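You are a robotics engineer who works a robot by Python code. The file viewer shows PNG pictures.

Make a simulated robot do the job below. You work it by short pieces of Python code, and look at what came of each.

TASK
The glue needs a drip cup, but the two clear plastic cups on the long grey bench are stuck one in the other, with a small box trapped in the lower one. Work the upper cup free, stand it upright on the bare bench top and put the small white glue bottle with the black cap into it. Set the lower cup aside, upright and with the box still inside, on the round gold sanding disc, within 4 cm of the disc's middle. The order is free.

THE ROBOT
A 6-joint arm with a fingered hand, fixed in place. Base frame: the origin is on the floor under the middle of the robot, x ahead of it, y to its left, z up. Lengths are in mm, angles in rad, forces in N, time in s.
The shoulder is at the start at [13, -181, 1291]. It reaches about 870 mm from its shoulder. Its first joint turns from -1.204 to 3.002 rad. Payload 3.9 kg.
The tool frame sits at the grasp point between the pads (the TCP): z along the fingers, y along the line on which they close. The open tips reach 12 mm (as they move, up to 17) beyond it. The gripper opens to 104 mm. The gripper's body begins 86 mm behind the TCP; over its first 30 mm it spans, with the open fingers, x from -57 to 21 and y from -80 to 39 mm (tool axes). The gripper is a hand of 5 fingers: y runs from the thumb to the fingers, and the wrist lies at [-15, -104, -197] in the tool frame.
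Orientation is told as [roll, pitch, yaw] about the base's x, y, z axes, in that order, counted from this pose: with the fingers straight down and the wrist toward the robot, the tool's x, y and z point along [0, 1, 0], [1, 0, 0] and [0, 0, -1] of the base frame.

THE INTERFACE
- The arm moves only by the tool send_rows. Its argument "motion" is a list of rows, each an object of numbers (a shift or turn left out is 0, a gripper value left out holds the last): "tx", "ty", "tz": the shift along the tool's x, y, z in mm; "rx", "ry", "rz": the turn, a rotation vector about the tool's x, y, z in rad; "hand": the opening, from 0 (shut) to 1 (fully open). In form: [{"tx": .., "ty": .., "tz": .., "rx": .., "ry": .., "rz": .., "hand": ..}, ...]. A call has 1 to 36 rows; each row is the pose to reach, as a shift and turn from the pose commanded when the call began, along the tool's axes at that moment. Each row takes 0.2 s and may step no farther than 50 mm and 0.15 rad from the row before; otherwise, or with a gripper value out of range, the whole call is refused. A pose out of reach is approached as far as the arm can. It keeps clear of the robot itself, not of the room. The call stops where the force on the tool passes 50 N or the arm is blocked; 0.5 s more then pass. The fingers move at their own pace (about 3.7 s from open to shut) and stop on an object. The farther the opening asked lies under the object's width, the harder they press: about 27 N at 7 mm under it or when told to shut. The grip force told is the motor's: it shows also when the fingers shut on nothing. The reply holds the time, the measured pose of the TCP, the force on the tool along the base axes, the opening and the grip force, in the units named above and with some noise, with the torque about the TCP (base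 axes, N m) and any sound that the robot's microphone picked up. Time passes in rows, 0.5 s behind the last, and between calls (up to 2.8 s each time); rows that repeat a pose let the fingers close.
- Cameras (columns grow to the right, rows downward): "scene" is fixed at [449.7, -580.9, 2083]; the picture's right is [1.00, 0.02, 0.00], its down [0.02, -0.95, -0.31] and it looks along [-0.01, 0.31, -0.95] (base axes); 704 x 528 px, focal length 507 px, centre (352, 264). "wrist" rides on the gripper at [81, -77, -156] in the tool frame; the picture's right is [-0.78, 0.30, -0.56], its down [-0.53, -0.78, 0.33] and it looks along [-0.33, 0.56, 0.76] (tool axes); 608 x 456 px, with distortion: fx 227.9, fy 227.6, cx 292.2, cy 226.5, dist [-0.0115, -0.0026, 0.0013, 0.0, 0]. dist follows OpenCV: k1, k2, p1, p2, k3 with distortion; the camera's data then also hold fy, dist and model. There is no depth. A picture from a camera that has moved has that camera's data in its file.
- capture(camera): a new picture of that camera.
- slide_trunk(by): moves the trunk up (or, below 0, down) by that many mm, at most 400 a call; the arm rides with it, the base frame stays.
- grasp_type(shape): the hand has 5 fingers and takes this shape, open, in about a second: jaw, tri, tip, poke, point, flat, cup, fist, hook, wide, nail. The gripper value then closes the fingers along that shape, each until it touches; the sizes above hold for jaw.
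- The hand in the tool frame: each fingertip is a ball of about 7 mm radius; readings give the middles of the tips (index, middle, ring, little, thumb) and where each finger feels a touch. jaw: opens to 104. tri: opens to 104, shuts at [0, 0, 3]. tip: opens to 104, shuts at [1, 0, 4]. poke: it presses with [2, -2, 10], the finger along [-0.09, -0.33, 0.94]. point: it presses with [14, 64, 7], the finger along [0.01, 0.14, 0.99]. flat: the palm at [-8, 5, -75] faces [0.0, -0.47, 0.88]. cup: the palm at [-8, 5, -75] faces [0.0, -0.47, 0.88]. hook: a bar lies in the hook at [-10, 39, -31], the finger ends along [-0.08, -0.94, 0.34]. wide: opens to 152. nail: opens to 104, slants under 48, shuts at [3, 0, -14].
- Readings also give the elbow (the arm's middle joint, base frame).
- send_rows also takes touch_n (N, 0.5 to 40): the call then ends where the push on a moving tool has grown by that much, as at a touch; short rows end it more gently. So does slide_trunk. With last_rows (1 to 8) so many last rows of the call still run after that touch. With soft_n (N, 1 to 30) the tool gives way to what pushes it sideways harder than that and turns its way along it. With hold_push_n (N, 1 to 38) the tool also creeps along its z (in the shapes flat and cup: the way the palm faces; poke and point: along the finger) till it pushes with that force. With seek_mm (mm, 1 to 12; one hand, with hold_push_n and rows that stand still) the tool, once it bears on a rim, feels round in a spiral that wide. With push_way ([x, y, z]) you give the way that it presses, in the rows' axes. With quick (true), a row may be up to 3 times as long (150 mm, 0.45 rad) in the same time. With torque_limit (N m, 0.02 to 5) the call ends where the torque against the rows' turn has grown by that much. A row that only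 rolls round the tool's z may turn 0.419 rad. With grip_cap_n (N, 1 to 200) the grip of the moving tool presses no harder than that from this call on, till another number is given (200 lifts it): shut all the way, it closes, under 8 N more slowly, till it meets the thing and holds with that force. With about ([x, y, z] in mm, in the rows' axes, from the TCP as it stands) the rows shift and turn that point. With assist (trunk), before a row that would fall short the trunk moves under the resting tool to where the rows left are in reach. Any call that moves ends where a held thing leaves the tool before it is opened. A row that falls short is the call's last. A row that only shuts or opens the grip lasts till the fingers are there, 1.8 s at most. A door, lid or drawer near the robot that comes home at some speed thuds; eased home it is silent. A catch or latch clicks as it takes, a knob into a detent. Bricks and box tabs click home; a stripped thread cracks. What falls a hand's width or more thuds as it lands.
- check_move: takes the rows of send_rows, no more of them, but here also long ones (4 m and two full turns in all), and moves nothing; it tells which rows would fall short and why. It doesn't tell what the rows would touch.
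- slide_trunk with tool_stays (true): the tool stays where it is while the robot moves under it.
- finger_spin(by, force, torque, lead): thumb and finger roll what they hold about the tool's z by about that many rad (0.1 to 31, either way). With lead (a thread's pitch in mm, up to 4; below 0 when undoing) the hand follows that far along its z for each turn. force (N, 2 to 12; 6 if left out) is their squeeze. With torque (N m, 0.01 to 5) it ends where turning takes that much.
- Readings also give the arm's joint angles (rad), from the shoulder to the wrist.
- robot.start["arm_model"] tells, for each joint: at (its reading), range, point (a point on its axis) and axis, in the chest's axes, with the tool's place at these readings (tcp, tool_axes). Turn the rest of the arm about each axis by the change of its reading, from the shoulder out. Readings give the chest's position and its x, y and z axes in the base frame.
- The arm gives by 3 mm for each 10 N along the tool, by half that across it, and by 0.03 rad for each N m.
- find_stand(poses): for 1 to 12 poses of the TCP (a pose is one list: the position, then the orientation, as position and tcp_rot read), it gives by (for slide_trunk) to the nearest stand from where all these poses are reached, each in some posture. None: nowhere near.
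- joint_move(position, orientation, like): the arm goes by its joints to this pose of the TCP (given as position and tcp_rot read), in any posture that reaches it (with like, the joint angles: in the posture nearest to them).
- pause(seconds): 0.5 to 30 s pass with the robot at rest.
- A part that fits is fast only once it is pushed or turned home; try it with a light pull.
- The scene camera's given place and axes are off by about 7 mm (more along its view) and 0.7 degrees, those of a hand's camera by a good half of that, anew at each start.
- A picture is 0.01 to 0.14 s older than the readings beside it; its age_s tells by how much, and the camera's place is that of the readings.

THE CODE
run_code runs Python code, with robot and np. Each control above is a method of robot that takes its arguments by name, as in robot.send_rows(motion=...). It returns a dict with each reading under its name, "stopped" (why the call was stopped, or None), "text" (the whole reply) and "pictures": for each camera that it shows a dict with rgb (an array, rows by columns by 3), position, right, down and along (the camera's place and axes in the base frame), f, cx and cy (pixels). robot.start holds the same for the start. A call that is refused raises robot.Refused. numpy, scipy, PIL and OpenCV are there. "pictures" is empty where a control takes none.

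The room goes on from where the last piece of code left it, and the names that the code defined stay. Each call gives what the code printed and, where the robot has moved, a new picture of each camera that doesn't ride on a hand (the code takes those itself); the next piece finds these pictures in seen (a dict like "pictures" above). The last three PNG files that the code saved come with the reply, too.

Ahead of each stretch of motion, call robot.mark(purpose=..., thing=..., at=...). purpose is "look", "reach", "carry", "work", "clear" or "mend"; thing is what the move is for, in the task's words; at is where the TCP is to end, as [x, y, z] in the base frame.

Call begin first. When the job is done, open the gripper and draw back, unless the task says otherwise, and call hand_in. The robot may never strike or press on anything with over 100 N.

Request:
begin()

```text
The code runs in /workdir/runs/start0.
clock: 0.0
position: [605.4, -80.6, 1492.4]
tcp_rot: [0.001, 0.001, 0.0]
wrist_force: [0.0, -0.6, 0.7]
ft_torque: [-0.03, 0.02, -0.03]
grip_width: 103.8
grip_force: 0.0
shape: jaw
fingertips: [[6.2, 58.2, 3.0], [-11.0, 58.8, 4.5], [-27.9, 59.3, 0.8], [-43.4, 56.4, -18.8], [0.1, -58.6, 2.6]]
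joint angles: [2.068, -0.239, 0.0, 0.417, -0.04, -1.833, 0.227]
elbow: [287.3, -103.4, 1470.4]
trunk travel left (down, up): [-394.0, 64.0]
chest position: [-24.2, -2.2, 1291.8]
chest axes: [[0.9999, -0.0002, -0.0136], [0.0002, 1.0, 0.0013], [0.0136, -0.0013, 0.9999]]
at 0 s; pictures: scene
```

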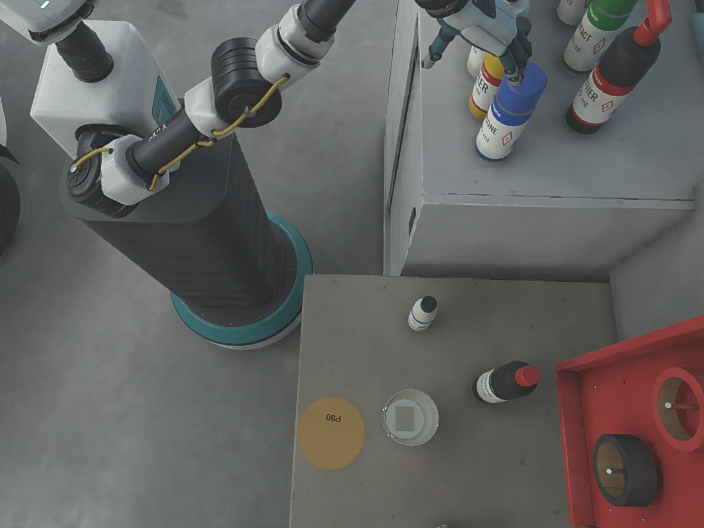

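```python
from PIL import Image
import json
s=robot.start
for k,v in s.items():
    if k not in('pictures',): print(k, v)
p=s['pictures']['scene']
print({k:v for k,v in p.items() if k!='rgb'})
im=Image.fromarray(p['rgb']); im.crop((280,260,580,528)).resize((1200,1072),Image.BICUBIC).save('a.png')
w=robot.capture(camera='wrist')
pw=w['pictures']['wrist']
print({k:v for k,v in pw.items() if k!='rgb'})
Image.fromarray(pw['rgb']).resize((1216,912),Image.BICUBIC).save('b.png')
```

```text
stopped None
text clock: 0.0
position: [605.4, -80.6, 1492.4]
tcp_rot: [0.001, 0.001, 0.0]
wrist_force: [0.0, -0.6, 0.7]
ft_torque: [-0.03, 0.02, -0.03]
grip_width: 103.8
grip_force: 0.0
shape: jaw
fingertips: [[6.2, 58.2, 3.0], [-11.0, 58.8, 4.5], [-27.9, 59.3, 0.8], [-43.4, 56.4, -18.8], [0.1, -58.6, 2.6]]
joint angles: [2.068, -0.239, 0.0, 0.417, -0.04, -1.833, 0.227]
elbow: [287.3, -103.4, 1470.4]
trunk travel left (down, up): [-394.0, 64.0]
chest position: [-24.2, -2.2, 1291.8]
chest axes: [[0.9999, -0.0002, -0.0136], [0.0002, 1.0, 0.0013], [0.0136, -0.0013, 0.9999]]
clock 0.0
position [605.4, -80.6, 1492.4]
tcp_rot [0.001, 0.001, 0.0]
wrist_force [0.0, -0.6, 0.7]
ft_torque [-0.03, 0.02, -0.03]
grip_width 103.8
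grip_force 0.0
shape jaw
fingertips [[6.2, 58.2, 3.0], [-11.0, 58.8, 4.5], [-27.9, 59.3, 0.8], [-43.4, 56.4, -18.8], [0.1, -58.6, 2.6]]
joint angles [2.068, -0.239, 0.0, 0.417, -0.04, -1.833, 0.227]
elbow [287.3, -103.4, 1470.4]
trunk travel left (down, up) [-394.0, 64.0]
chest position [-24.2, -2.2, 1291.8]
chest axes [[0.9999, -0.0002, -0.0136], [0.0002, 1.0, 0.0013], [0.0136, -0.0013, 0.9999]]
arm_model {'at': [2.06891, -0.23894, 0.0, 0.41783, -0.03944, -1.83294, 0.22619], 'range': [[-1.15192, 2.96706], [-0.40143, 2.56563], [0.0, 0.0], [0.03491, 2.51327], [-2.86234, 2.86234], [-2.00713, 2.00713], [-3.00197, 3.00197]], 'point': [[37.7, -110.0, 1.2], [37.7, -179.7, 1.3], [122.4, -156.1, 47.5], [305.6, -101.1, 181.5], [385.8, -77.2, 239.0], [517.2, -92.6, 408.6], [551.0, -92.7, 365.1]], 'axis': [[0.0, -1.0, 0.0013], [0.4792, -0.0011, -0.8777], [0.0, 0.0, 0.0], [0.2076, -0.9715, 0.1146], [0.585, 0.2172, 0.7814], [0.1766, -0.9745, 0.1387], [0.613, -0.0014, -0.7901]], 'slides': [False, False, False, False, False, False, False], 'tcp': [624.5, -77.9, 212.8], 'tool_axes': [[0.0006, 1.0, -0.0013], [0.9999, -0.0006, 0.014], [0.014, -0.0013, -0.9999]]}
{'position': array([ 449.7, -580.9, 2083. ]), 'right': array([0.9998, 0.0218, 0.    ]), 'down': array([ 0.0207, -0.9504, -0.3105]), 'along': array([-0.0068,  0.3104, -0.9506]), 'f': 507.4, 'cx': 352.0, 'cy': 264.0, 'age_s': 0.077}
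{'position': array([ 528.2,   -1.8, 1647.4]), 'right': array([ 0.2947, -0.7772,  0.556 ]), 'down': array([-0.779 , -0.5324, -0.3312]), 'along': array([ 0.5534, -0.3355, -0.7624]), 'f': 227.9, 'cx': 292.2, 'cy': 226.5, 'fy': 227.6, 'dist': array([-0.0115, -0.0026,  0.0013,  0.    ,  0.    ]), 'model': 'radial', 'age_s': 0.09}
at 0 s; pictures: a.png, b.png
```

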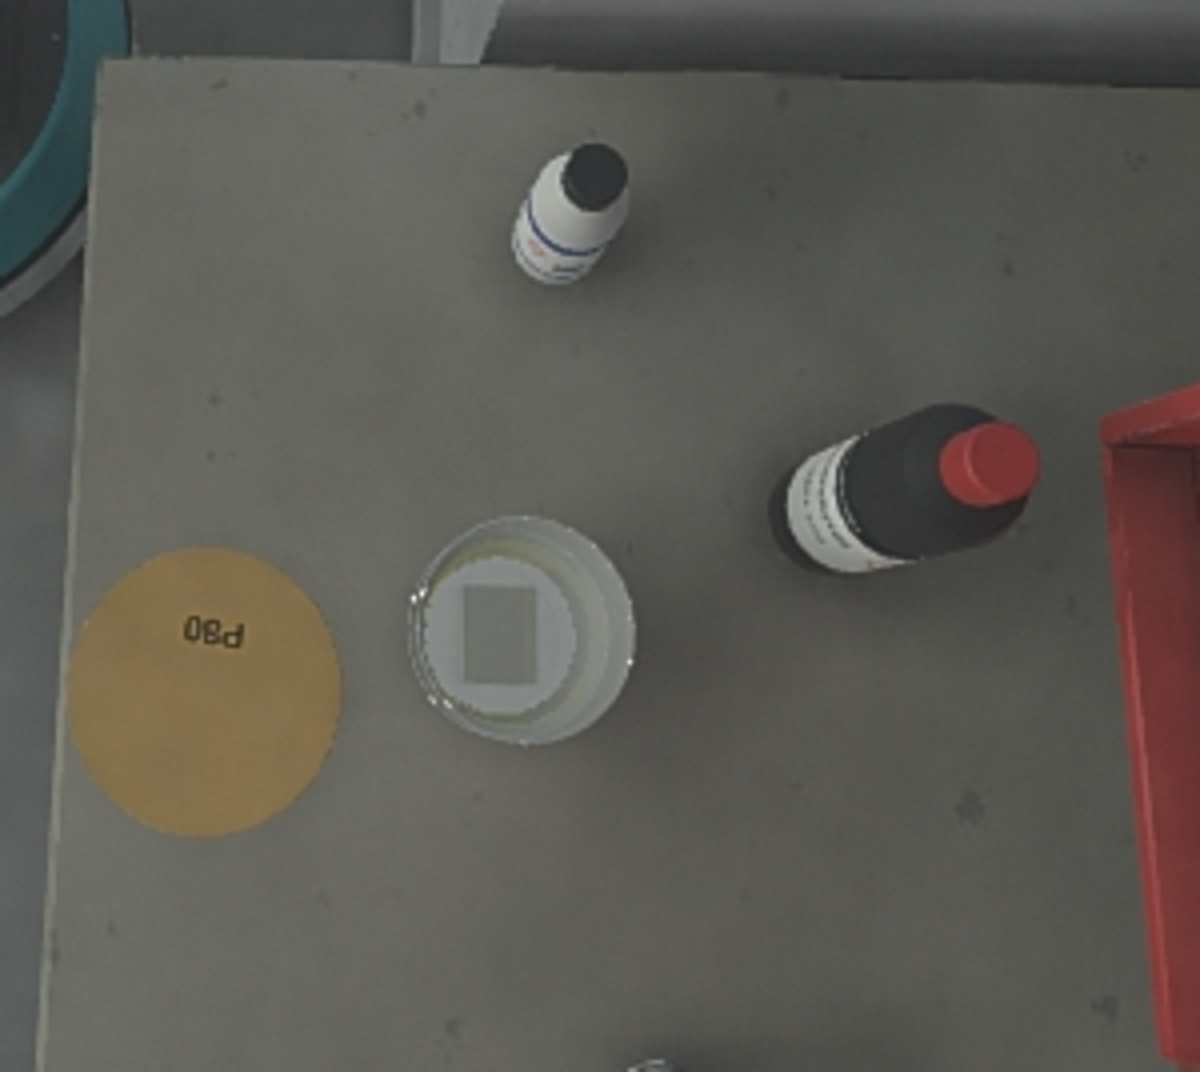

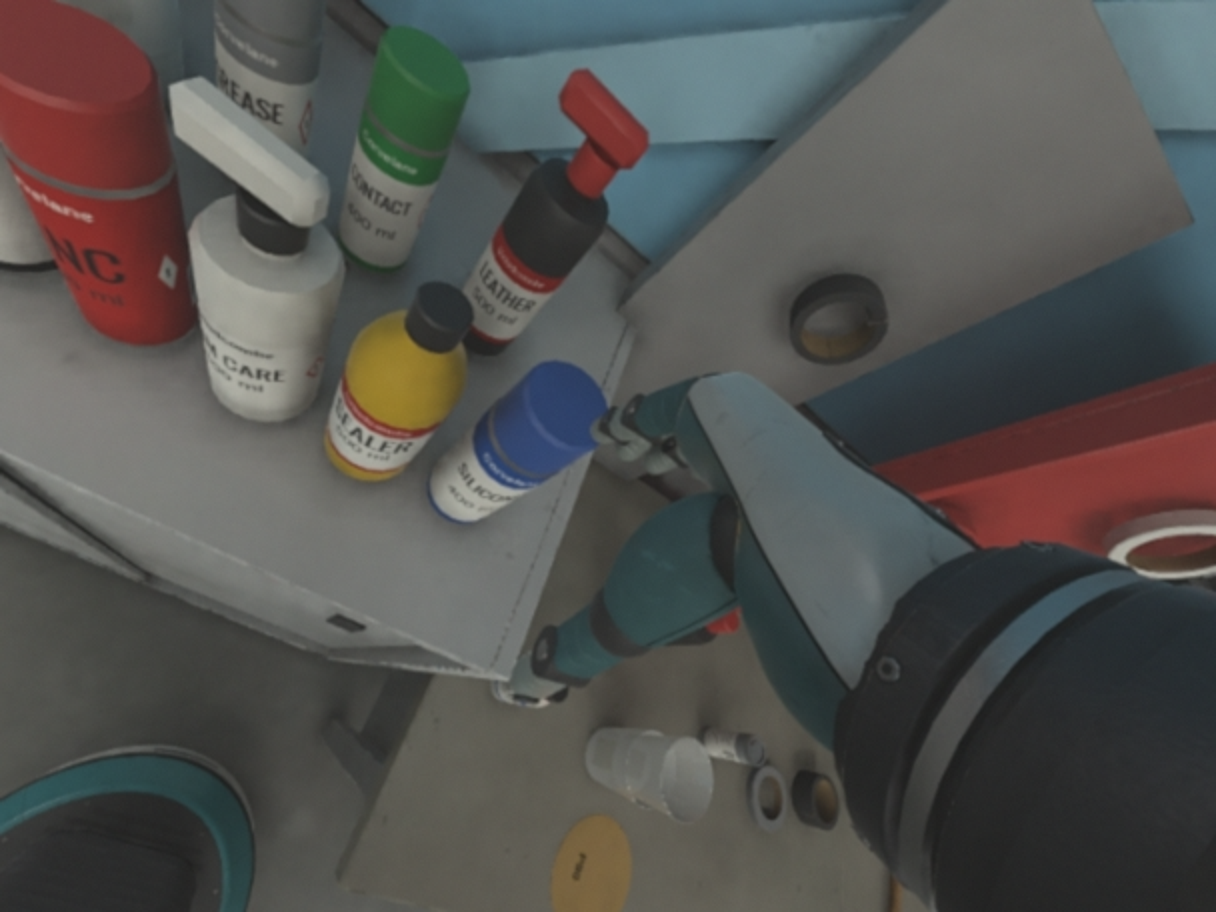

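```python
import cv2
from scipy.spatial.transform import Rotation as Rot
def ray(p,u,v):
    if 'dist' in p:
        K=np.array([[p['f'],0,p['cx']],[0,p['fy'],p['cy']],[0,0,1]])
        x,y=cv2.undistortPoints(np.array([[[u,v]]],float),K,np.array(p['dist'],float))[0,0]
    else:
        x=(u-p['cx'])/p['f']; y=(v-p['cy'])/p['f']
    d=np.array(p['right'])*x+np.array(p['down'])*y+np.array(p['along'])
    return np.array(p['position'],float), d/np.linalg.norm(d)
def onz(p,u,v,z):
    o,d=ray(p,u,v); return o+d*(z-o[2])/d[2]
def proj(p,P):
    P=np.atleast_2d(np.array(P,float))-np.array(p['position'])
    c=np.stack([P@np.array(p['right']),P@np.array(p['down']),P@np.array(p['along'])],1)
    K=np.array([[p['f'],0,p['cx']],[0,p.get('fy',p['f']),p['cy']],[0,0,1]],float)
    return cv2.projectPoints(c,np.zeros(3),np.zeros(3),K,np.array(p.get('dist',np.zeros(5)),float))[0][:,0]
def tri(*obs):
    A=np.zeros((3,3));b=np.zeros(3);L=[]
    for p,u,v in obs:
        o,d=ray(p,u,v);M=np.eye(3)-np.outer(d,d);A+=M;b+=M@o;L.append((M,o))
    X=np.linalg.solve(A,b)
    return X,[float(np.linalg.norm(M@(X-o))) for M,o in L]
def crop(p,box,sc,name,gain=1):
    a=np.clip(p['rgb'].astype(float)*gain,0,255).astype(np.uint8)
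    im=Image.fromarray(a).crop(box); im=im.resize((im.width*sc,im.height*sc),Image.BICUBIC); im.save(name)
ps0=p; pw0=pw
crop(pw0,(230,330,430,456),6,'a.png',1.4)
crop(ps0,(370,380,450,456),12,'b.png',1.4)
print(tri((ps0,333,417.7),(pw0,289.8,432.8)))
print(tri((ps0,305,274.5),(pw0,169,441)))
```

```text
(array([ 412.54181906, -557.43047803,  915.28057663]), [5.335332656274662, 5.335332656274718])
(array([ 332.67186732, -225.91404301,  901.1233194 ]), [5.352598508151506, 5.352598508151413])
at 0 s; pictures: a.png, b.png
```

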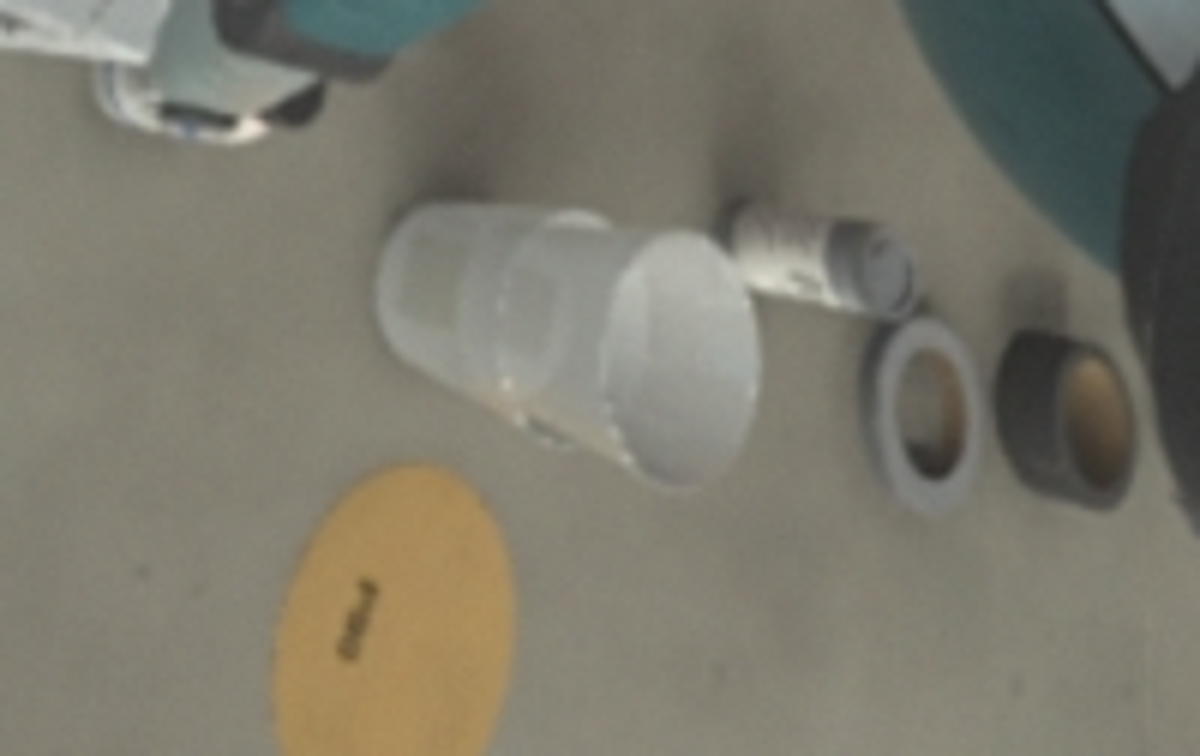

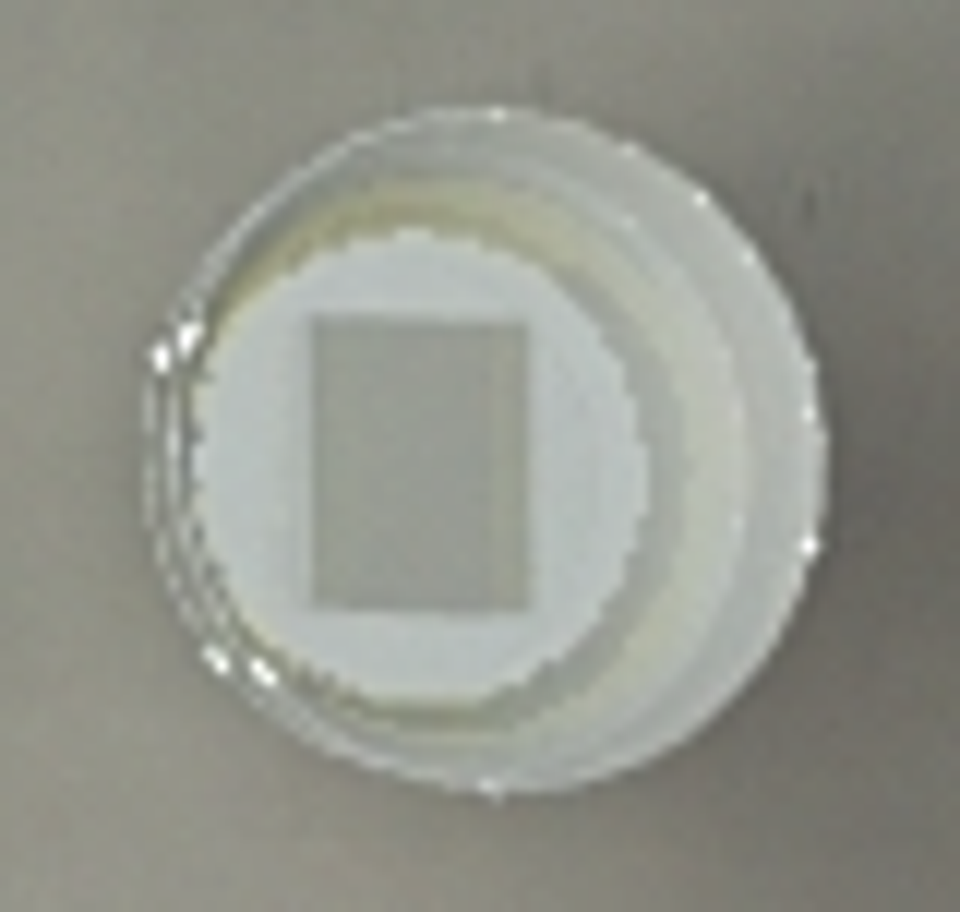

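```python
print('upper rim',tri((ps0,411.4,417.7),(pw0,343.7,390)))
for z in (895,905,915):
    a=onz(ps0,280+67/4,260+692/4,z);b=onz(ps0,280+343/4,260+692/4,z);c=onz(ps0,280+205/4,260+547/4,z);d=onz(ps0,280+205/4,260+837/4,z)
    print(z,'disc',(a+b+c+d)/4,np.linalg.norm(a-b),np.linalg.norm(c-d))
X,_=tri((ps0,411.4,417.7),(pw0,343.7,390))
a=onz(ps0,370+497/12,380+106/12,X[2]);b=onz(ps0,370+497/12,380+798/12,X[2]);print('rim d',np.linalg.norm(a-b))
print('cup base wrist',onz(pw0,230+430/6,330+287/6,905))
print('glue base',onz(ps0,280+556/4,260+240/4,905))
print('dark bottle base',onz(ps0,280+835/4,260+510/4,905))
for z in (980,1000,1020): print('glue cap',onz(ps0,280+597/4,260+174/4,z))
for z in (1080,1100,1120,1140): print('red cap',onz(ps0,280+1004/4,260+459/4,z))
print('bench corners',onz(ps0,305,274.5,905),onz(ps0,610,283,905),onz(ps0,290,527,905))
print('red thing',onz(ps0,570,524,905),onz(ps0,556,366,905))
print('cab corner',tri((ps0,423,203),(pw0,251,339)))
# average multiple frames for less noise
def avg(cam,n=8):
    L=[robot.capture(camera=cam)['pictures'][cam] for i in range(n)]
    q=dict(L[-1]); q['rgb']=np.mean([l['rgb'].astype(float) for l in L],0)
    for k in('position','right','down','along'): q[k]=np.mean([l[k] for l in L],0)
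    return q
r=robot.capture(camera='scene'); print(r['text'])
```

```text
upper rim (array([ 561.59018874, -557.53458062, 1104.42620524]), [2.731743669923165, 2.7317436699230475])
895 disc [ 403.69496773 -588.03294874  895.        ] 153.27919792816942 152.88467871639662
905 disc [ 404.08221547 -587.97290709  905.        ] 151.9889689893801 151.59777064639323
915 disc [ 404.46946322 -587.91286543  915.        ] 150.69874005059077 150.31086257638998
rim d 102.0184176780112
cup base wrist [ 563.87852659 -560.85208657  905.        ]
glue base [ 602.20721068 -331.64959916  905.        ]
dark bottle base [ 757.001869   -483.38126617  905.        ]
glue cap [ 616.06879984 -309.63155811  980.        ]
glue cap [ 613.05213982 -314.55029686 1000.        ]
glue cap [ 610.03547981 -319.46903561 1020.        ]
red cap [ 794.83667987 -471.92311736 1080.        ]
red cap [ 787.95459254 -474.09613596 1100.        ]
red cap [ 781.0725052  -476.26915455 1120.        ]
red cap [ 774.19041787 -478.44217315 1140.        ]
bench corners [ 327.86307163 -225.52349767  905.        ] [1064.696257   -230.89338375  905.        ] [ 324.3928569  -776.83756565  905.        ]
red thing [ 909.73288405 -758.42633414  905.        ] [ 914.06607722 -431.92500456  905.        ]
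cab corner (array([ 572.29760163, -184.70701818, 1237.10649928]), [1.6060535572246313, 1.6060535572247863])
taken
at 0 s; pictures: none, as the robot has not moved
```

```python
psa=avg('scene',8); pwa=avg('wrist',8)
crop(psa,(400,0,560,110),8,'a.png',1.6)
crop(pwa,(285,350,365,420),14,'b.png',1.5)
print('grey bottle', onz(pwa,230+745/6,330+238/6,910), onz(pwa,230+925/6,330+415/6,925),onz(pwa,230+1040/6,330+405/6,910))
print(onz(psa,445,526,1040))
```

```text
grey bottle [ 656.13374687 -796.95053239  910.        ] [ 599.83561176 -970.59023608  925.        ] [  636.47626873 -1119.65470856   910.        ]
[ 625.39643566 -746.46769485 1040.        ]
at 0 s; pictures: a.png, b.png
```

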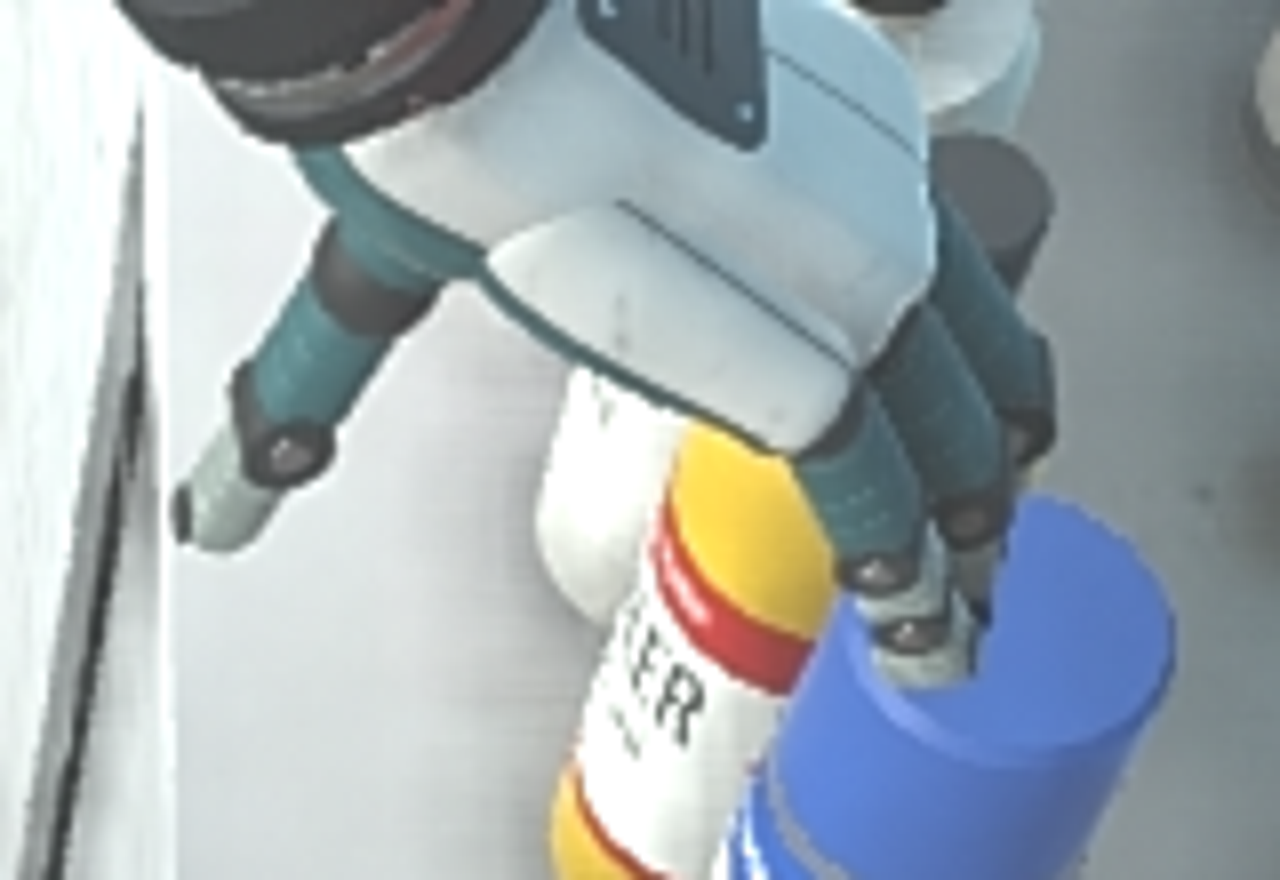

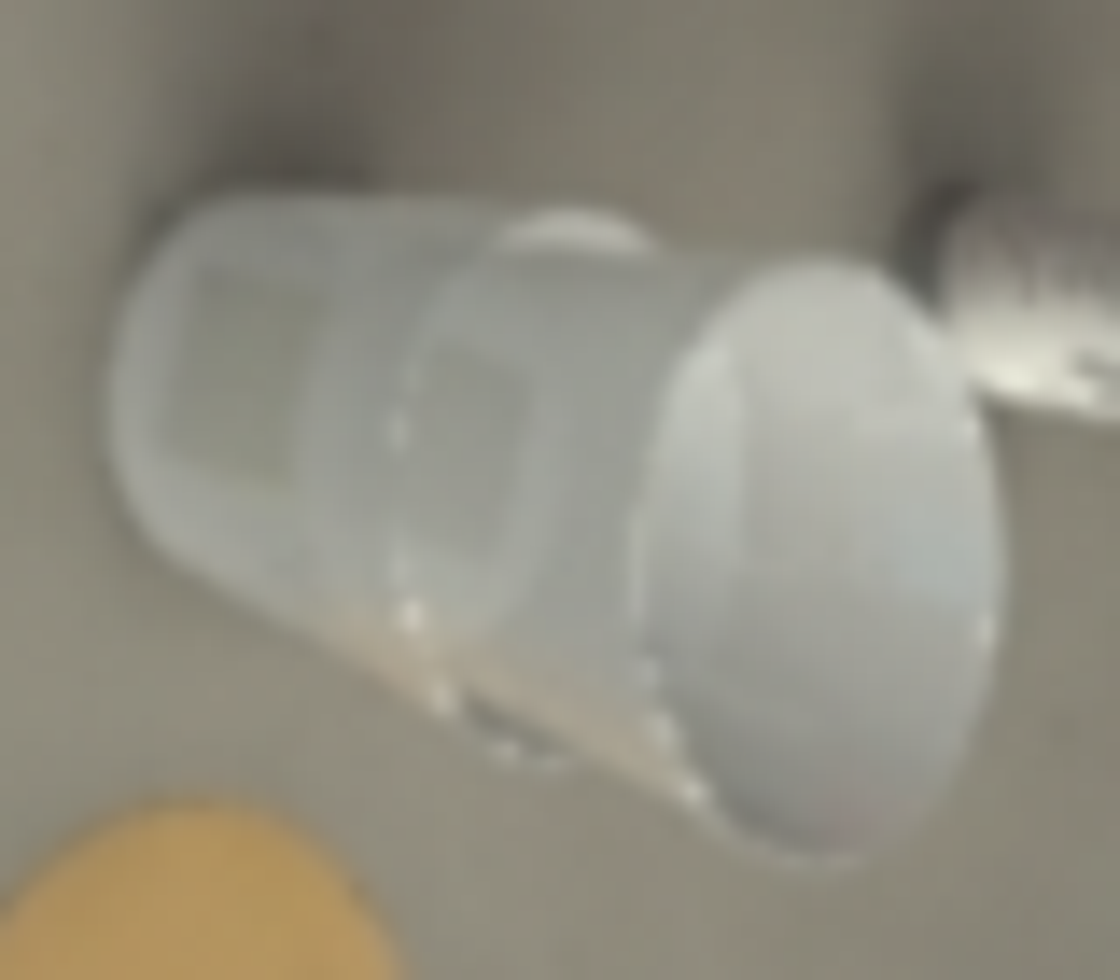

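```python
from scipy.interpolate import PchipInterpolator, CubicSpline
from scipy.spatial.transform import Slerp
R0=np.array([[0,1,0],[1,0,0],[0,0,-1.]]).T
def RR(roll=0,pitch=0,yaw=0): return Rot.from_euler('xyz',[roll,pitch,yaw]).as_matrix()@R0
class C: pass
C.p=np.array(robot.start['position']); C.R=RR(*robot.start['tcp_rot'])
def torows(poses):
    rows=[]
    for P,R,h in poses:
        t=C.R.T@(np.array(P)-C.p); r=Rot.from_matrix(C.R.T@R).as_rotvec()
        d=dict(tx=t[0],ty=t[1],tz=t[2],rx=r[0],ry=r[1],rz=r[2]); d={k:float(v) for k,v in d.items()}
        if h is not None: d['hand']=float(h)
        rows.append(d)
    return rows
def path(pts,R=None,hand=None,step=40,rstep=0.11,rad=50,rspan=(0,1),hfrom=0,nmin=2):
    """polyline from the commanded pose with rounded corners and eased ends"""
    P=[C.p]+[np.array(q,float) for q in pts]; R=C.R if R is None else R
    D=[P[0]]
    for i in range(1,len(P)-1):
        a,b,c=P[i-1],P[i],P[i+1]; la=np.linalg.norm(a-b); lc=np.linalg.norm(c-b)
        ri=rad[i-1] if hasattr(rad,'__len__') else rad
        A=b+(a-b)/la*min(ri,la*(0.5 if i>1 else 1)); B=b+(c-b)/lc*min(ri,lc*(0.5 if i<len(P)-2 else 1))
        for t in np.linspace(0,1,20): D.append((1-t)**2*A+2*t*(1-t)*b+t*t*B)
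    D.append(P[-1]); D=np.array(D)
    s=np.r_[0,np.cumsum(np.linalg.norm(np.diff(D,axis=0),axis=1)+1e-9)]; L=s[-1]
    ang=np.linalg.norm(Rot.from_matrix(C.R.T@R).as_rotvec())
    n=int(max(nmin,np.ceil(1.3*L/step),np.ceil(1.3*ang/rstep/(rspan[1]-rspan[0]))))
    tt=(np.arange(n)+.5)/n; v=np.minimum(1,np.minimum(tt,1-tt)/0.23); u=np.cumsum(v)/v.sum()
    sl=Slerp([0,1],Rot.from_matrix([C.R,R])); out=[]
    for x in u:
        q=np.array([np.interp(x*L,s,D[:,k]) for k in range(3)])
        f=float(np.clip((x-rspan[0])/(rspan[1]-rspan[0]),0,1))
        out.append((q,sl(f).as_matrix(),hand if x>=hfrom else None))
    return out
def send(poses,show=True,**kw):
    r=robot.send_rows(motion=torows(poses),**kw)
    if r['stopped'] is None:
        C.p=np.array(poses[-1][0],float); C.R=poses[-1][1]
    else:
        C.p=np.array(r['position']); C.R=RR(*r['tcp_rot'])
    C.last=r
    if show: print('stopped:',r['stopped']); print(r['text'])
    return r
def stay(n,hand=None): return [(C.p.copy(),C.R,hand)]*n
print('blue can top',tri((psa,527,78),(pwa,281.5,201)))
print('lower rim', [ (z,onz(pwa,324.6,385,z).round()) for z in (1020,1030,1040,1050)])
print('upper rim', [ (z,onz(pwa,343.6,390.4,z).round()) for z in (1090,1100,1110)])
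pp=path([[590,-330,1492],[564,-553,1230]],RR(0,0,-0.5),rad=120)
print(len(pp)); print(robot.check_move(motion=torows(pp))['text'])
print(robot.find_stand(poses=[[564,-553,1090,0,0,-.5],[564,-553,1020,0,0,-.5],[404,-588,1020,0,0,-.7],[470,-400,1020,0,0,-.4],[602,-332,1000,0,0,-.3]])['text'])
```

```text
blue can top (array([ 703.46024152,  -68.24159768, 1438.46871498]), [0.7655611725305004, 0.765561172530727])
lower rim [(1020, array([ 563., -563., 1020.])), (1030, array([ 563., -555., 1030.])), (1040, array([ 562., -546., 1040.])), (1050, array([ 561., -537., 1050.]))]
upper rim [(1090, array([ 564., -573., 1090.])), (1100, array([ 564., -562., 1100.])), (1110, array([ 563., -552., 1110.]))]
19
every row is in reach
fingertips at the last pose, as now bent (base frame): [[616.0, -575.0, 1229.0], [609.0, -591.0, 1228.0], [600.0, -606.0, 1232.0], [591.0, -618.0, 1251.0], [510.0, -525.0, 1230.0]]
by: None
at 0 s; pictures: scene
```

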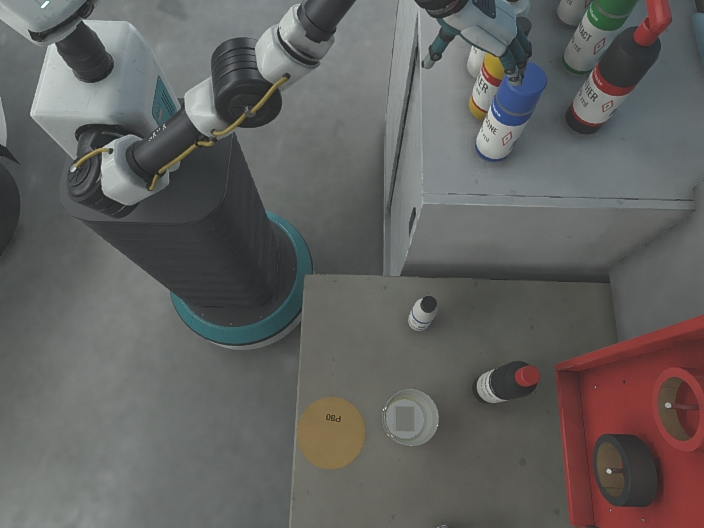

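```python
from scipy.optimize import least_squares
am=robot.start['arm_model']
def fk(q,chest=None):
    cp=np.array(robot.start['chest position'] if chest is None else chest); cA=np.array(robot.start['chest axes']).T
    T=np.eye(3); t=np.zeros(3); pts=[]
    for i in range(7):
        a=np.array(am['axis'][i]); pt=np.array(am['point'][i]); pts.append(cp+cA@(T@pt+t))
        if np.linalg.norm(a)<.5: continue
        Ri=Rot.from_rotvec(a/np.linalg.norm(a)*(q[i]-am['at'][i])).as_matrix()
        t=t+T@(pt-Ri@pt); T=T@Ri
    return cp+cA@(T@np.array(am['tcp'])+t), cA@T@np.array(am['tool_axes']).T, pts
def ik(P,R,q0,chest=None):
    def f(q):
        a,b,_=fk(q,chest); return np.r_[a-P,200*Rot.from_matrix(R.T@b).as_rotvec(),0.01*(q-q0)]
    r=least_squares(f,np.array(q0,float)); return r.x,np.linalg.norm(r.fun[:6])
q=np.array(am['at'])
for P,R,h in pp:
    q,e=ik(P,R,q); print(P.round(),q.round(2),round(e,1),fk(q)[2][3].round())
qpre=q
for ps_ in [[564,-553,1090,0,0,-.5],[564,-553,1020,0,0,-.5],[404,-588,1020,0,0,-.7],[470,-400,1020,0,0,-.4],[602,-332,1000,0,0,-.3]]:
    q,e=ik(np.array(ps_[:3]),RR(*ps_[3:]),qpre)
    print(ps_,robot.find_stand(poses=[ps_])['text'],q.round(2),round(e,1),fk(q)[2][3].round())
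    print(robot.check_move(motion=torows(pp+[(np.array(ps_[:3]),RR(*ps_[3:]),None)]))['text'][:400])
```

```text
[ 605.  -85. 1492.] [ 2.05 -0.23  0.    0.44 -0.04 -1.84  0.22] 0.0 [ 288. -106. 1464.]
[ 604.  -99. 1492.] [ 2.03 -0.21 -0.    0.49 -0.05 -1.87  0.21] 0.0 [ 292. -111. 1459.]
[ 603. -121. 1492.] [ 2.   -0.18  0.    0.55 -0.06 -1.9   0.19] 0.0 [ 298. -122. 1452.]
[ 601. -153. 1492.] [ 1.98 -0.14  0.    0.6  -0.07 -1.93  0.16] 0.0 [ 304. -137. 1447.]
[ 598. -192. 1492.] [ 1.97 -0.08  0.    0.63 -0.08 -1.94  0.12] 0.0 [ 308. -156. 1444.]
[ 596. -232. 1491.] [ 1.96 -0.02 -0.    0.63 -0.09 -1.95  0.09] 0.0 [ 309. -176. 1443.]
[ 593. -271. 1486.] [ 1.95  0.04  0.    0.66 -0.09 -1.95  0.06] 0.0 [ 312. -196. 1438.]
[ 590. -309. 1474.] [ 1.91  0.1   0.    0.7  -0.09 -1.95  0.03] 0.0 [ 316. -216. 1426.]
[ 587. -344. 1456.] [ 1.85  0.16  0.    0.77 -0.09 -1.96  0.  ] 0.0 [ 320. -236. 1408.]
[ 584. -376. 1433.] [ 1.78  0.22  0.    0.85 -0.07 -1.97 -0.01] 0.0 [ 324. -255. 1384.]
[ 581. -404. 1405.] [ 1.69  0.28  0.    0.94 -0.04 -1.97 -0.01] 0.0 [ 327. -273. 1356.]
[ 578. -429. 1375.] [ 1.6   0.33  0.    1.02 -0.   -1.96 -0.  ] 0.0 [ 326. -291. 1327.]
[ 575. -455. 1345.] [ 1.51  0.39  0.    1.08  0.04 -1.94  0.01] 0.0 [ 321. -309. 1300.]
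[ 572. -481. 1315.] [ 1.43  0.45  0.    1.12  0.09 -1.9   0.03] 0.0 [ 312. -327. 1276.]
[ 569. -506. 1285.] [ 1.35  0.51  0.    1.14  0.13 -1.86  0.06] 0.0 [ 301. -344. 1255.]
[ 567. -527. 1261.] [ 1.29  0.55  0.    1.15  0.17 -1.81  0.08] 0.0 [ 291. -356. 1240.]
[ 565. -541. 1244.] [ 1.25  0.59  0.    1.14  0.19 -1.77  0.09] 0.0 [ 284. -365. 1231.]
[ 564. -550. 1233.] [ 1.23  0.6   0.    1.14  0.21 -1.75  0.1 ] 0.0 [ 280. -369. 1226.]
[ 564. -553. 1230.] [ 1.22  0.61  0.    1.13  0.21 -1.74  0.1 ] 0.0 [ 278. -371. 1224.]
[564, -553, 1090, 0, 0, -0.5] by: 0.0 [ 0.83  0.66  0.    1.28  0.35 -1.52  0.24] 0.0 [ 224. -386. 1136.]
every row is in reach
fingertips at the last pose, as now bent (base frame): [[616.0, -576.0, 1089.0], [609.0, -591.0, 1088.0], [600.0, -606.0, 1092.0], [591.0, -618.0, 1111.0], [510.0, -525.0, 1090.0]]
[564, -553, 1020, 0, 0, -0.5] by: -200.0 [ 0.7   0.65  0.    1.24  0.36 -1.37  0.27] 0.0 [ 205. -382. 1108.]
every row is in reach
fingertips at the last pose, as now bent (base frame): [[616.0, -576.0, 1019.0], [609.0, -591.0, 1018.0], [601.0, -606.0, 1022.0], [592.0, -618.0, 1041.0], [510.0, -525.0, 1020.0]]
[404, -588, 1020, 0, 0, -0.7] by: -300.0 [-0.19  1.44  0.    1.77  0.85 -1.12  1.09] 23.4 [  34. -510. 1244.]
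would fall short: row 20 (row 20: the arm can't take that pose from this posture; short by 75.0 mm and 0.052 rad; the last pose is in reach with the trunk moved by -300.0 mm; with assist the robot looks for a place from which the rows are in reach)
fingertips at the last pose, as now bent (base frame): [[450.0, -621.0, 1019.0], [440.0, -634.0, 1018.0], [429.0, -647.0, 1022.0], [418.0, -658.0, 1041
[470, -400, 1020, 0, 0, -0.4] by: 0.0 [ 0.26  0.64  0.    2.03  0.36 -1.65  0.58] 0.0 [ 109. -379. 1042.]
every row is in reach
fingertips at the last pose, as now bent (base frame): [[524.0, -417.0, 1019.0], [518.0, -433.0, 1018.0], [512.0, -449.0, 1022.0], [504.0, -462.0, 1041.0], [414.0, -377.0, 1020.0]]
[602, -332, 1000, 0, 0, -0.3] by: 0.0 [ 0.66  0.19  0.    1.49  0.01 -1.51  0.24] 0.0 [ 233. -244. 1051.]
every row is in reach
fingertips at the last pose, as now bent (base frame): [[658.0, -344.0, 999.0], [653.0, -360.0, 998.0], [648.0, -376.0, 1002.0], [642.0, -390.0, 1021.0], [544.0, -315.0, 1000.0]]
at 0 s; pictures: scene
```

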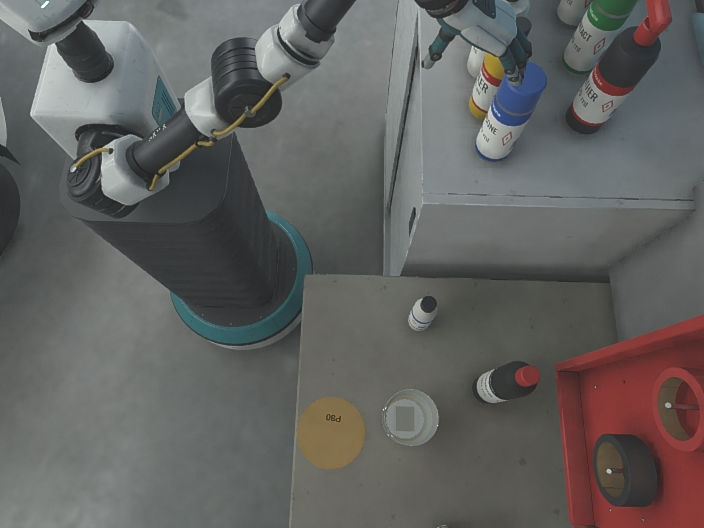

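```python
for dz in (0,-100,-200):
  ch=np.array(robot.start['chest position'])+[0,0,dz]
  for P in ([564,-553,1020],[408,-588,1020],[408,-588,1060]):
    q=qpre
    for yaw in (-.6,-.9,-1.2,-1.5,-1.8):
        q,e=ik(np.array(P),RR(0,0,yaw),np.array([.6,.7,0,1.4,.3,-1.4,.2]),ch); print(dz,P,yaw,q.round(2),round(e,1),fk(q,ch)[2][3].round())
for yaw in (-1.0,-1.2,-1.4,-1.6):
    print(yaw,robot.check_move(motion=torows(pp+[(np.array([564,-553,1020]),RR(0,0,-.8),None),(np.array([500,-570,1060]),RR(0,0,-1.),None),(np.array([406,-588,1020]),RR(0,0,yaw),None)]))['text'][:200])
```

```text
0 [564, -553, 1020] -0.6 [ 0.71  0.62 -0.    1.24  0.28 -1.38  0.36] 0.0 [ 209. -375. 1105.]
0 [564, -553, 1020] -0.9 [ 0.76  0.54 -0.    1.18  0.03 -1.45  0.63] 0.0 [ 227. -353. 1104.]
0 [564, -553, 1020] -1.2 [ 0.84  0.47 -0.    1.05 -0.18 -1.51  0.88] 0.0 [ 251. -331. 1114.]
0 [564, -553, 1020] -1.5 [ 0.95  0.41 -0.    0.84 -0.36 -1.57  1.15] 0.0 [ 276. -314. 1137.]
0 [564, -553, 1020] -1.8 [ 1.13  0.37  0.    0.51 -0.48 -1.58  1.45] 0.0 [ 304. -301. 1184.]
0 [408, -588, 1020] -0.6 [-0.19  1.45 -0.    1.74  0.91 -1.05  0.96] 24.4 [  35. -511. 1248.]
0 [408, -588, 1020] -0.9 [-0.19  1.42 -0.    1.81  0.75 -1.22  1.31] 10.7 [  32. -509. 1237.]
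0 [408, -588, 1020] -1.2 [ 0.06  1.12  0.    1.79  0.51 -1.58  1.35] 0.0 [  50. -480. 1150.]
0 [408, -588, 1020] -1.5 [ 0.3   0.87 -0.    1.66  0.22 -1.85  1.36] 0.0 [ 103. -434. 1096.]
0 [408, -588, 1020] -1.8 [ 0.47  0.73 -0.    1.5   0.   -1.99  1.46] 0.0 [ 148. -402. 1083.]
0 [408, -588, 1060] -0.6 [-0.06  1.46 -0.    1.75  0.98 -1.18  0.88] 29.0 [  41. -511. 1254.]
0 [408, -588, 1060] -0.9 [-0.07  1.42  0.    1.82  0.81 -1.34  1.24] 15.6 [  39. -509. 1241.]
0 [408, -588, 1060] -1.2 [ 0.08  1.23 -0.    1.83  0.62 -1.62  1.38] 0.0 [  51. -494. 1184.]
0 [408, -588, 1060] -1.5 [ 0.37  0.9   0.    1.69  0.24 -1.93  1.32] 0.0 [ 114. -441. 1110.]
0 [408, -588, 1060] -1.8 [ 0.54  0.75 -0.    1.52 -0.01 -2.07  1.4 ] 0.0 [ 161. -407. 1098.]
-100 [564, -553, 1020] -0.6 [ 0.91  0.63 -0.    1.26  0.26 -1.59  0.3 ] 0.0 [ 240. -378. 1049.]
-100 [564, -553, 1020] -0.9 [ 0.95  0.55 -0.    1.2   0.01 -1.64  0.54] 0.0 [ 258. -356. 1049.]
-100 [564, -553, 1020] -1.2 [ 1.02  0.48 -0.    1.07 -0.22 -1.68  0.77] 0.0 [ 278. -334. 1060.]
-100 [564, -553, 1020] -1.5 [ 1.12  0.42  0.    0.87 -0.4  -1.71  1.03] 0.0 [ 297. -317. 1084.]
-100 [564, -553, 1020] -1.8 [ 1.28  0.38  0.    0.56 -0.54 -1.73  1.33] 0.0 [ 316. -304. 1129.]
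-100 [408, -588, 1020] -0.6 [ 0.13  1.47 -0.    1.75  1.06 -1.35  0.8 ] 28.9 [  47. -511. 1163.]
-100 [408, -588, 1020] -0.9 [ 0.12  1.43  0.    1.83  0.88 -1.5   1.14] 16.3 [  48. -510. 1149.]
-100 [408, -588, 1020] -1.2 [ 0.22  1.27 -0.    1.85  0.68 -1.74  1.32] 0.0 [  63. -498. 1102.]
-100 [408, -588, 1020] -1.5 [ 0.53  0.9  -0.    1.69  0.22 -2.05  1.22] 0.0 [ 141. -442. 1029.]
-100 [408, -588, 1020] -1.8 [ 0.69  0.75  0.    1.51 -0.07 -2.16  1.28] 0.0 [ 188. -407. 1022.]
-100 [408, -588, 1060] -0.6 [ 0.26  1.47 -0.    1.75  1.09 -1.45  0.76] 24.6 [  50. -511. 1168.]
-100 [408, -588, 1060] -0.9 [ 0.24  1.43  0.    1.83  0.92 -1.59  1.09] 12.6 [  53. -510. 1155.]
-100 [408, -588, 1060] -1.2 [ 0.43  1.16 -0.    1.82  0.59 -1.9   1.17] 0.0 [  94. -486. 1085.]
-100 [408, -588, 1060] -1.5 [ 0.66  0.87  0.    1.65  0.14 -2.12  1.11] 0.0 [ 166. -435. 1041.]
-100 [408, -588, 1060] -1.8 [ 0.81  0.73 -0.    1.47 -0.15 -2.2   1.18] 0.0 [ 209. -404. 1041.]
-200 [564, -553, 1020] -0.6 [ 1.19  0.59  0.    1.15  0.15 -1.73  0.19] 0.0 [ 278. -367. 1014.]
-200 [564, -553, 1020] -0.9 [ 1.21  0.52 -0.    1.09 -0.09 -1.75  0.42] 0.0 [ 292. -347. 1017.]
-200 [564, -553, 1020] -1.2 [ 1.27  0.45 -0.    0.95 -0.32 -1.76  0.66] 0.0 [ 306. -327. 1030.]
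-200 [564, -553, 1020] -1.5 [ 1.37  0.4   0.    0.74 -0.5  -1.77  0.93] 0.0 [ 317. -312. 1058.]
-200 [564, -553, 1020] -1.8 [ 1.57  0.36 -0.    0.33 -0.64 -1.74  1.28] 0.0 [ 323. -300. 1117.]
-200 [408, -588, 1020] -0.6 [ 0.43  1.48 -0.    1.75  1.12 -1.56  0.71] 12.5 [  53. -511. 1076.]
-200 [408, -588, 1020] -0.9 [ 0.41  1.44  0.    1.83  0.96 -1.69  1.01] 1.4 [  58. -510. 1063.]
-200 [408, -588, 1020] -1.2 [ 0.75  0.98 -0.    1.71  0.36 -2.09  0.89] 0.0 [ 159. -458.  977.]
-200 [408, -588, 1020] -1.5 [ 0.9   0.8   0.    1.56 -0.04 -2.19  0.9 ] 0.0 [ 211. -419.  969.]
-200 [408, -588, 1020] -1.8 [ 1.    0.69  0.    1.38 -0.31 -2.23  1.01] 0.0 [ 243. -394.  978.]
-200 [408, -588, 1060] -0.6 [ 0.53  1.48  0.    1.76  1.13 -1.62  0.68] 1.0 [  54. -511. 1081.]
-200 [408, -588, 1060] -0.9 [ 0.22  1.79  0.    1.81  1.25 -1.44  1.13] 0.0 [  27. -505. 1170.]
-200 [408, -588, 1060] -1.2 [ 0.96  0.88 -0.    1.62  0.17 -2.16  0.7 ] 0.0 [ 202. -437.  993.]
-200 [408, -588, 1060] -1.5 [ 1.06  0.74  0.    1.47 -0.18 -2.2   0.76] 0.0 [ 239. -406.  996.]
-200 [408, -588, 1060] -1.8 [ 1.15  0.66  0.    1.29 -0.43 -2.22  0.91] 0.0 [ 263. -385. 1009.]
-1.0 would fall short: row 22 (row 22: the arm can't take that pose from this posture; short by 13.0 mm and 0.0 rad; the last pose is in reach with the trunk moved by 50.0 mm; with assist the robot looks f
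-1.2 every row is in reach
fingertips at the last pose, as now bent (base frame): [[431.0, -640.0, 1019.0], [415.0, -647.0, 1018.0], [399.0, -653.0, 1022.0], [385.0, -657.0, 1041.0], [383.0, -533.0, 1020.0
-1.4 every row is in reach
fingertips at the last pose, as now bent (base frame): [[420.0, -644.0, 1019.0], [403.0, -648.0, 1018.0], [387.0, -651.0, 1022.0], [371.0, -651.0, 1041.0], [394.0, -530.0, 1020.0
-1.6 every row is in reach
fingertips at the last pose, as now bent (base frame): [[408.0, -646.0, 1019.0], [391.0, -647.0, 1018.0], [374.0, -646.0, 1022.0], [360.0, -644.0, 1041.0], [406.0, -529.0, 1020.0
at 0 s; pictures: scene
```

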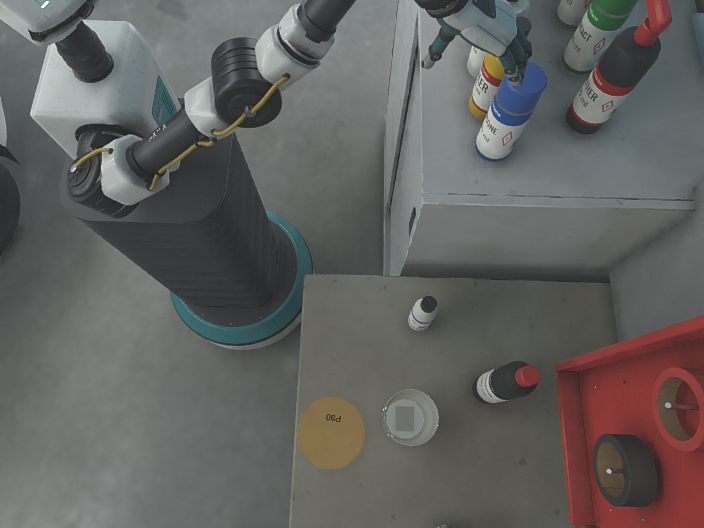

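```python
robot.mark(purpose='reach',thing='upper cup',at=[564,-553,1095])
r=robot.grasp_type(shape='wide'); print(r['text'])
r=send(path([[590,-330,1492],[564,-553,1200]],RR(0,0,-0.5),hand=0.9,rad=120,hfrom=0.4))
w1=avg('wrist',6)
crop(w1,(0,0,608,456),2,'a.png',1.3)
```

```text
clock: 0.9
position: [605.0, -80.3, 1492.5]
tcp_rot: [0.001, 0.001, 0.0]
wrist_force: [-0.5, 0.5, -1.1]
ft_torque: [0.02, -0.01, 0.02]
grip_width: 149.3
grip_force: 0.0
shape: wide
fingertips: [[6.5, 81.4, -13.1], [-10.8, 80.6, -12.0], [-28.4, 79.9, -14.3], [-45.3, 74.2, -34.6], [-0.5, -83.0, -14.3]]
joint angles: [2.068, -0.239, 0.0, 0.421, -0.038, -1.836, 0.227]
elbow: [280.9, -104.2, 1466.5]
trunk travel left (down, up): [-394.0, 64.0]
chest position: [-24.2, -2.1, 1291.8]
chest axes: [[0.9999, 0.0, -0.0135], [0.0, 1.0, 0.0013], [0.0135, -0.0013, 0.9999]]
stopped: None
clock: 6.0
position: [563.0, -552.9, 1201.2]
tcp_rot: [0.0, 0.003, -0.496]
wrist_force: [-0.2, -0.1, 0.4]
ft_torque: [0.0, 0.0, 0.02]
grip_width: 137.0
grip_force: 0.1
shape: wide
fingertips: [[6.1, 73.9, -7.5], [-10.9, 76.7, -7.2], [-27.8, 76.2, -10.4], [-43.5, 72.1, -30.6], [-0.9, -75.6, -8.0]]
joint angles: [1.131, 0.627, 0.0, 1.204, 0.257, -1.728, 0.133]
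elbow: [267.5, -373.4, 1198.1]
joints allow a turn about the tool's z of: [1.396, -0.873]
trunk travel left (down, up): [-394.0, 64.0]
chest position: [-24.2, -6.2, 1290.7]
chest axes: [[0.9999, 0.0, -0.0134], [0.0, 1.0, 0.0037], [0.0134, -0.0037, 0.9999]]
at 6 s; pictures: scene, a.png
```

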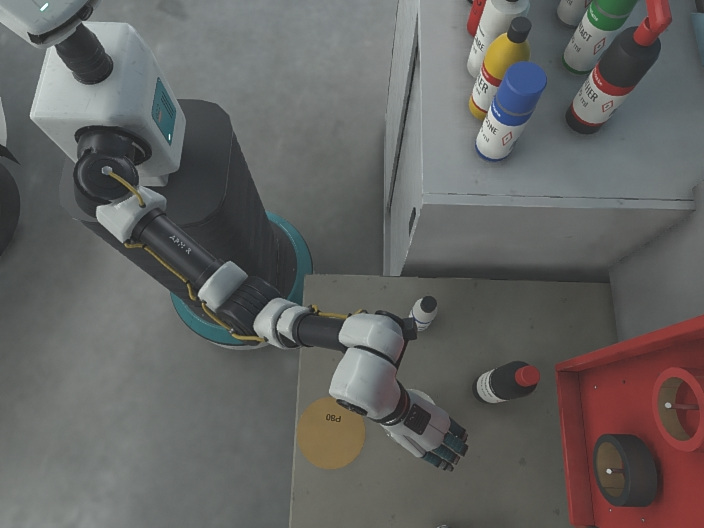

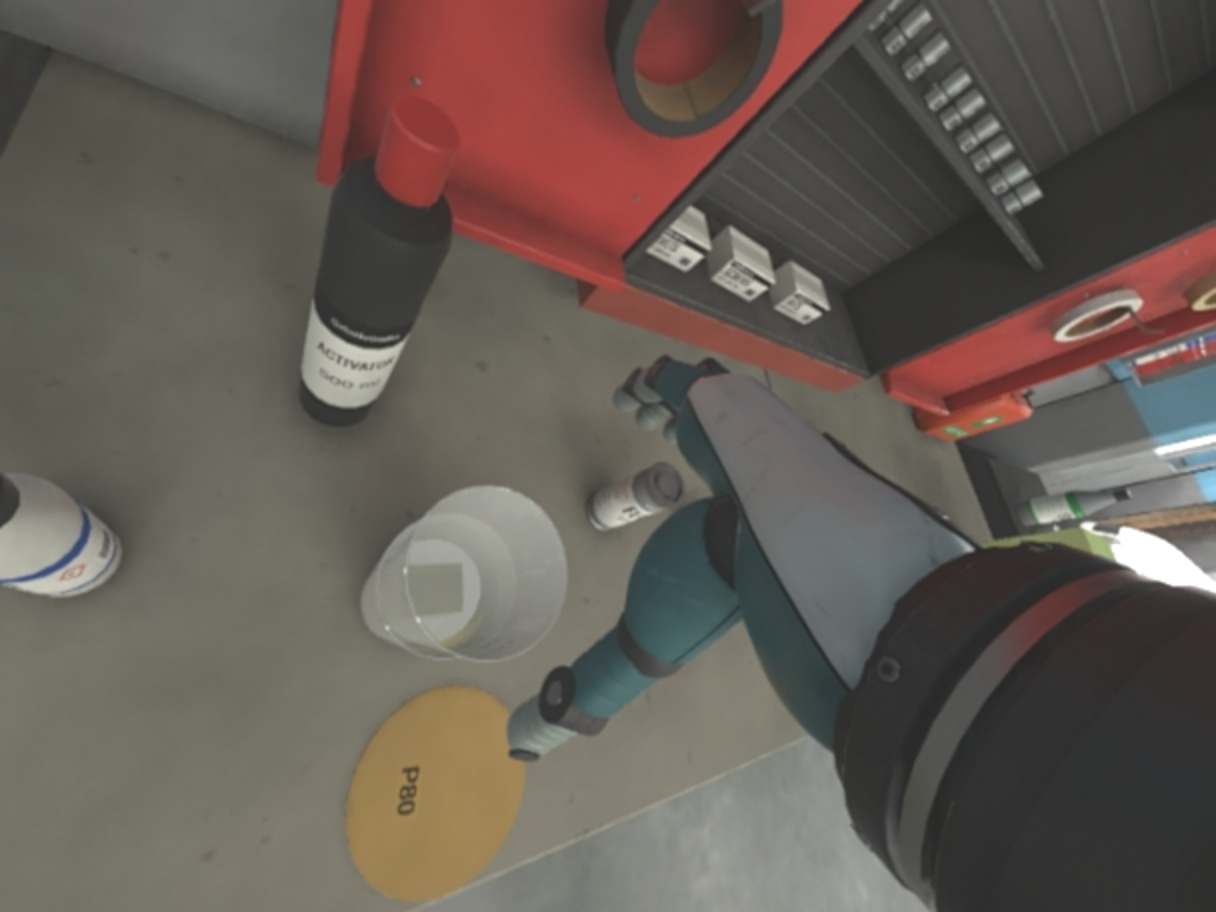

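```python
crop(w1,(170,235,295,340),9,'a.png',1.5)
crop(w1,(160,335,280,456),8,'b.png',1.5)
crop(psa,(290,385,380,475),10,'c.png',1.5)
```

```text
at 6 s; pictures: a.png, b.png, c.png
```

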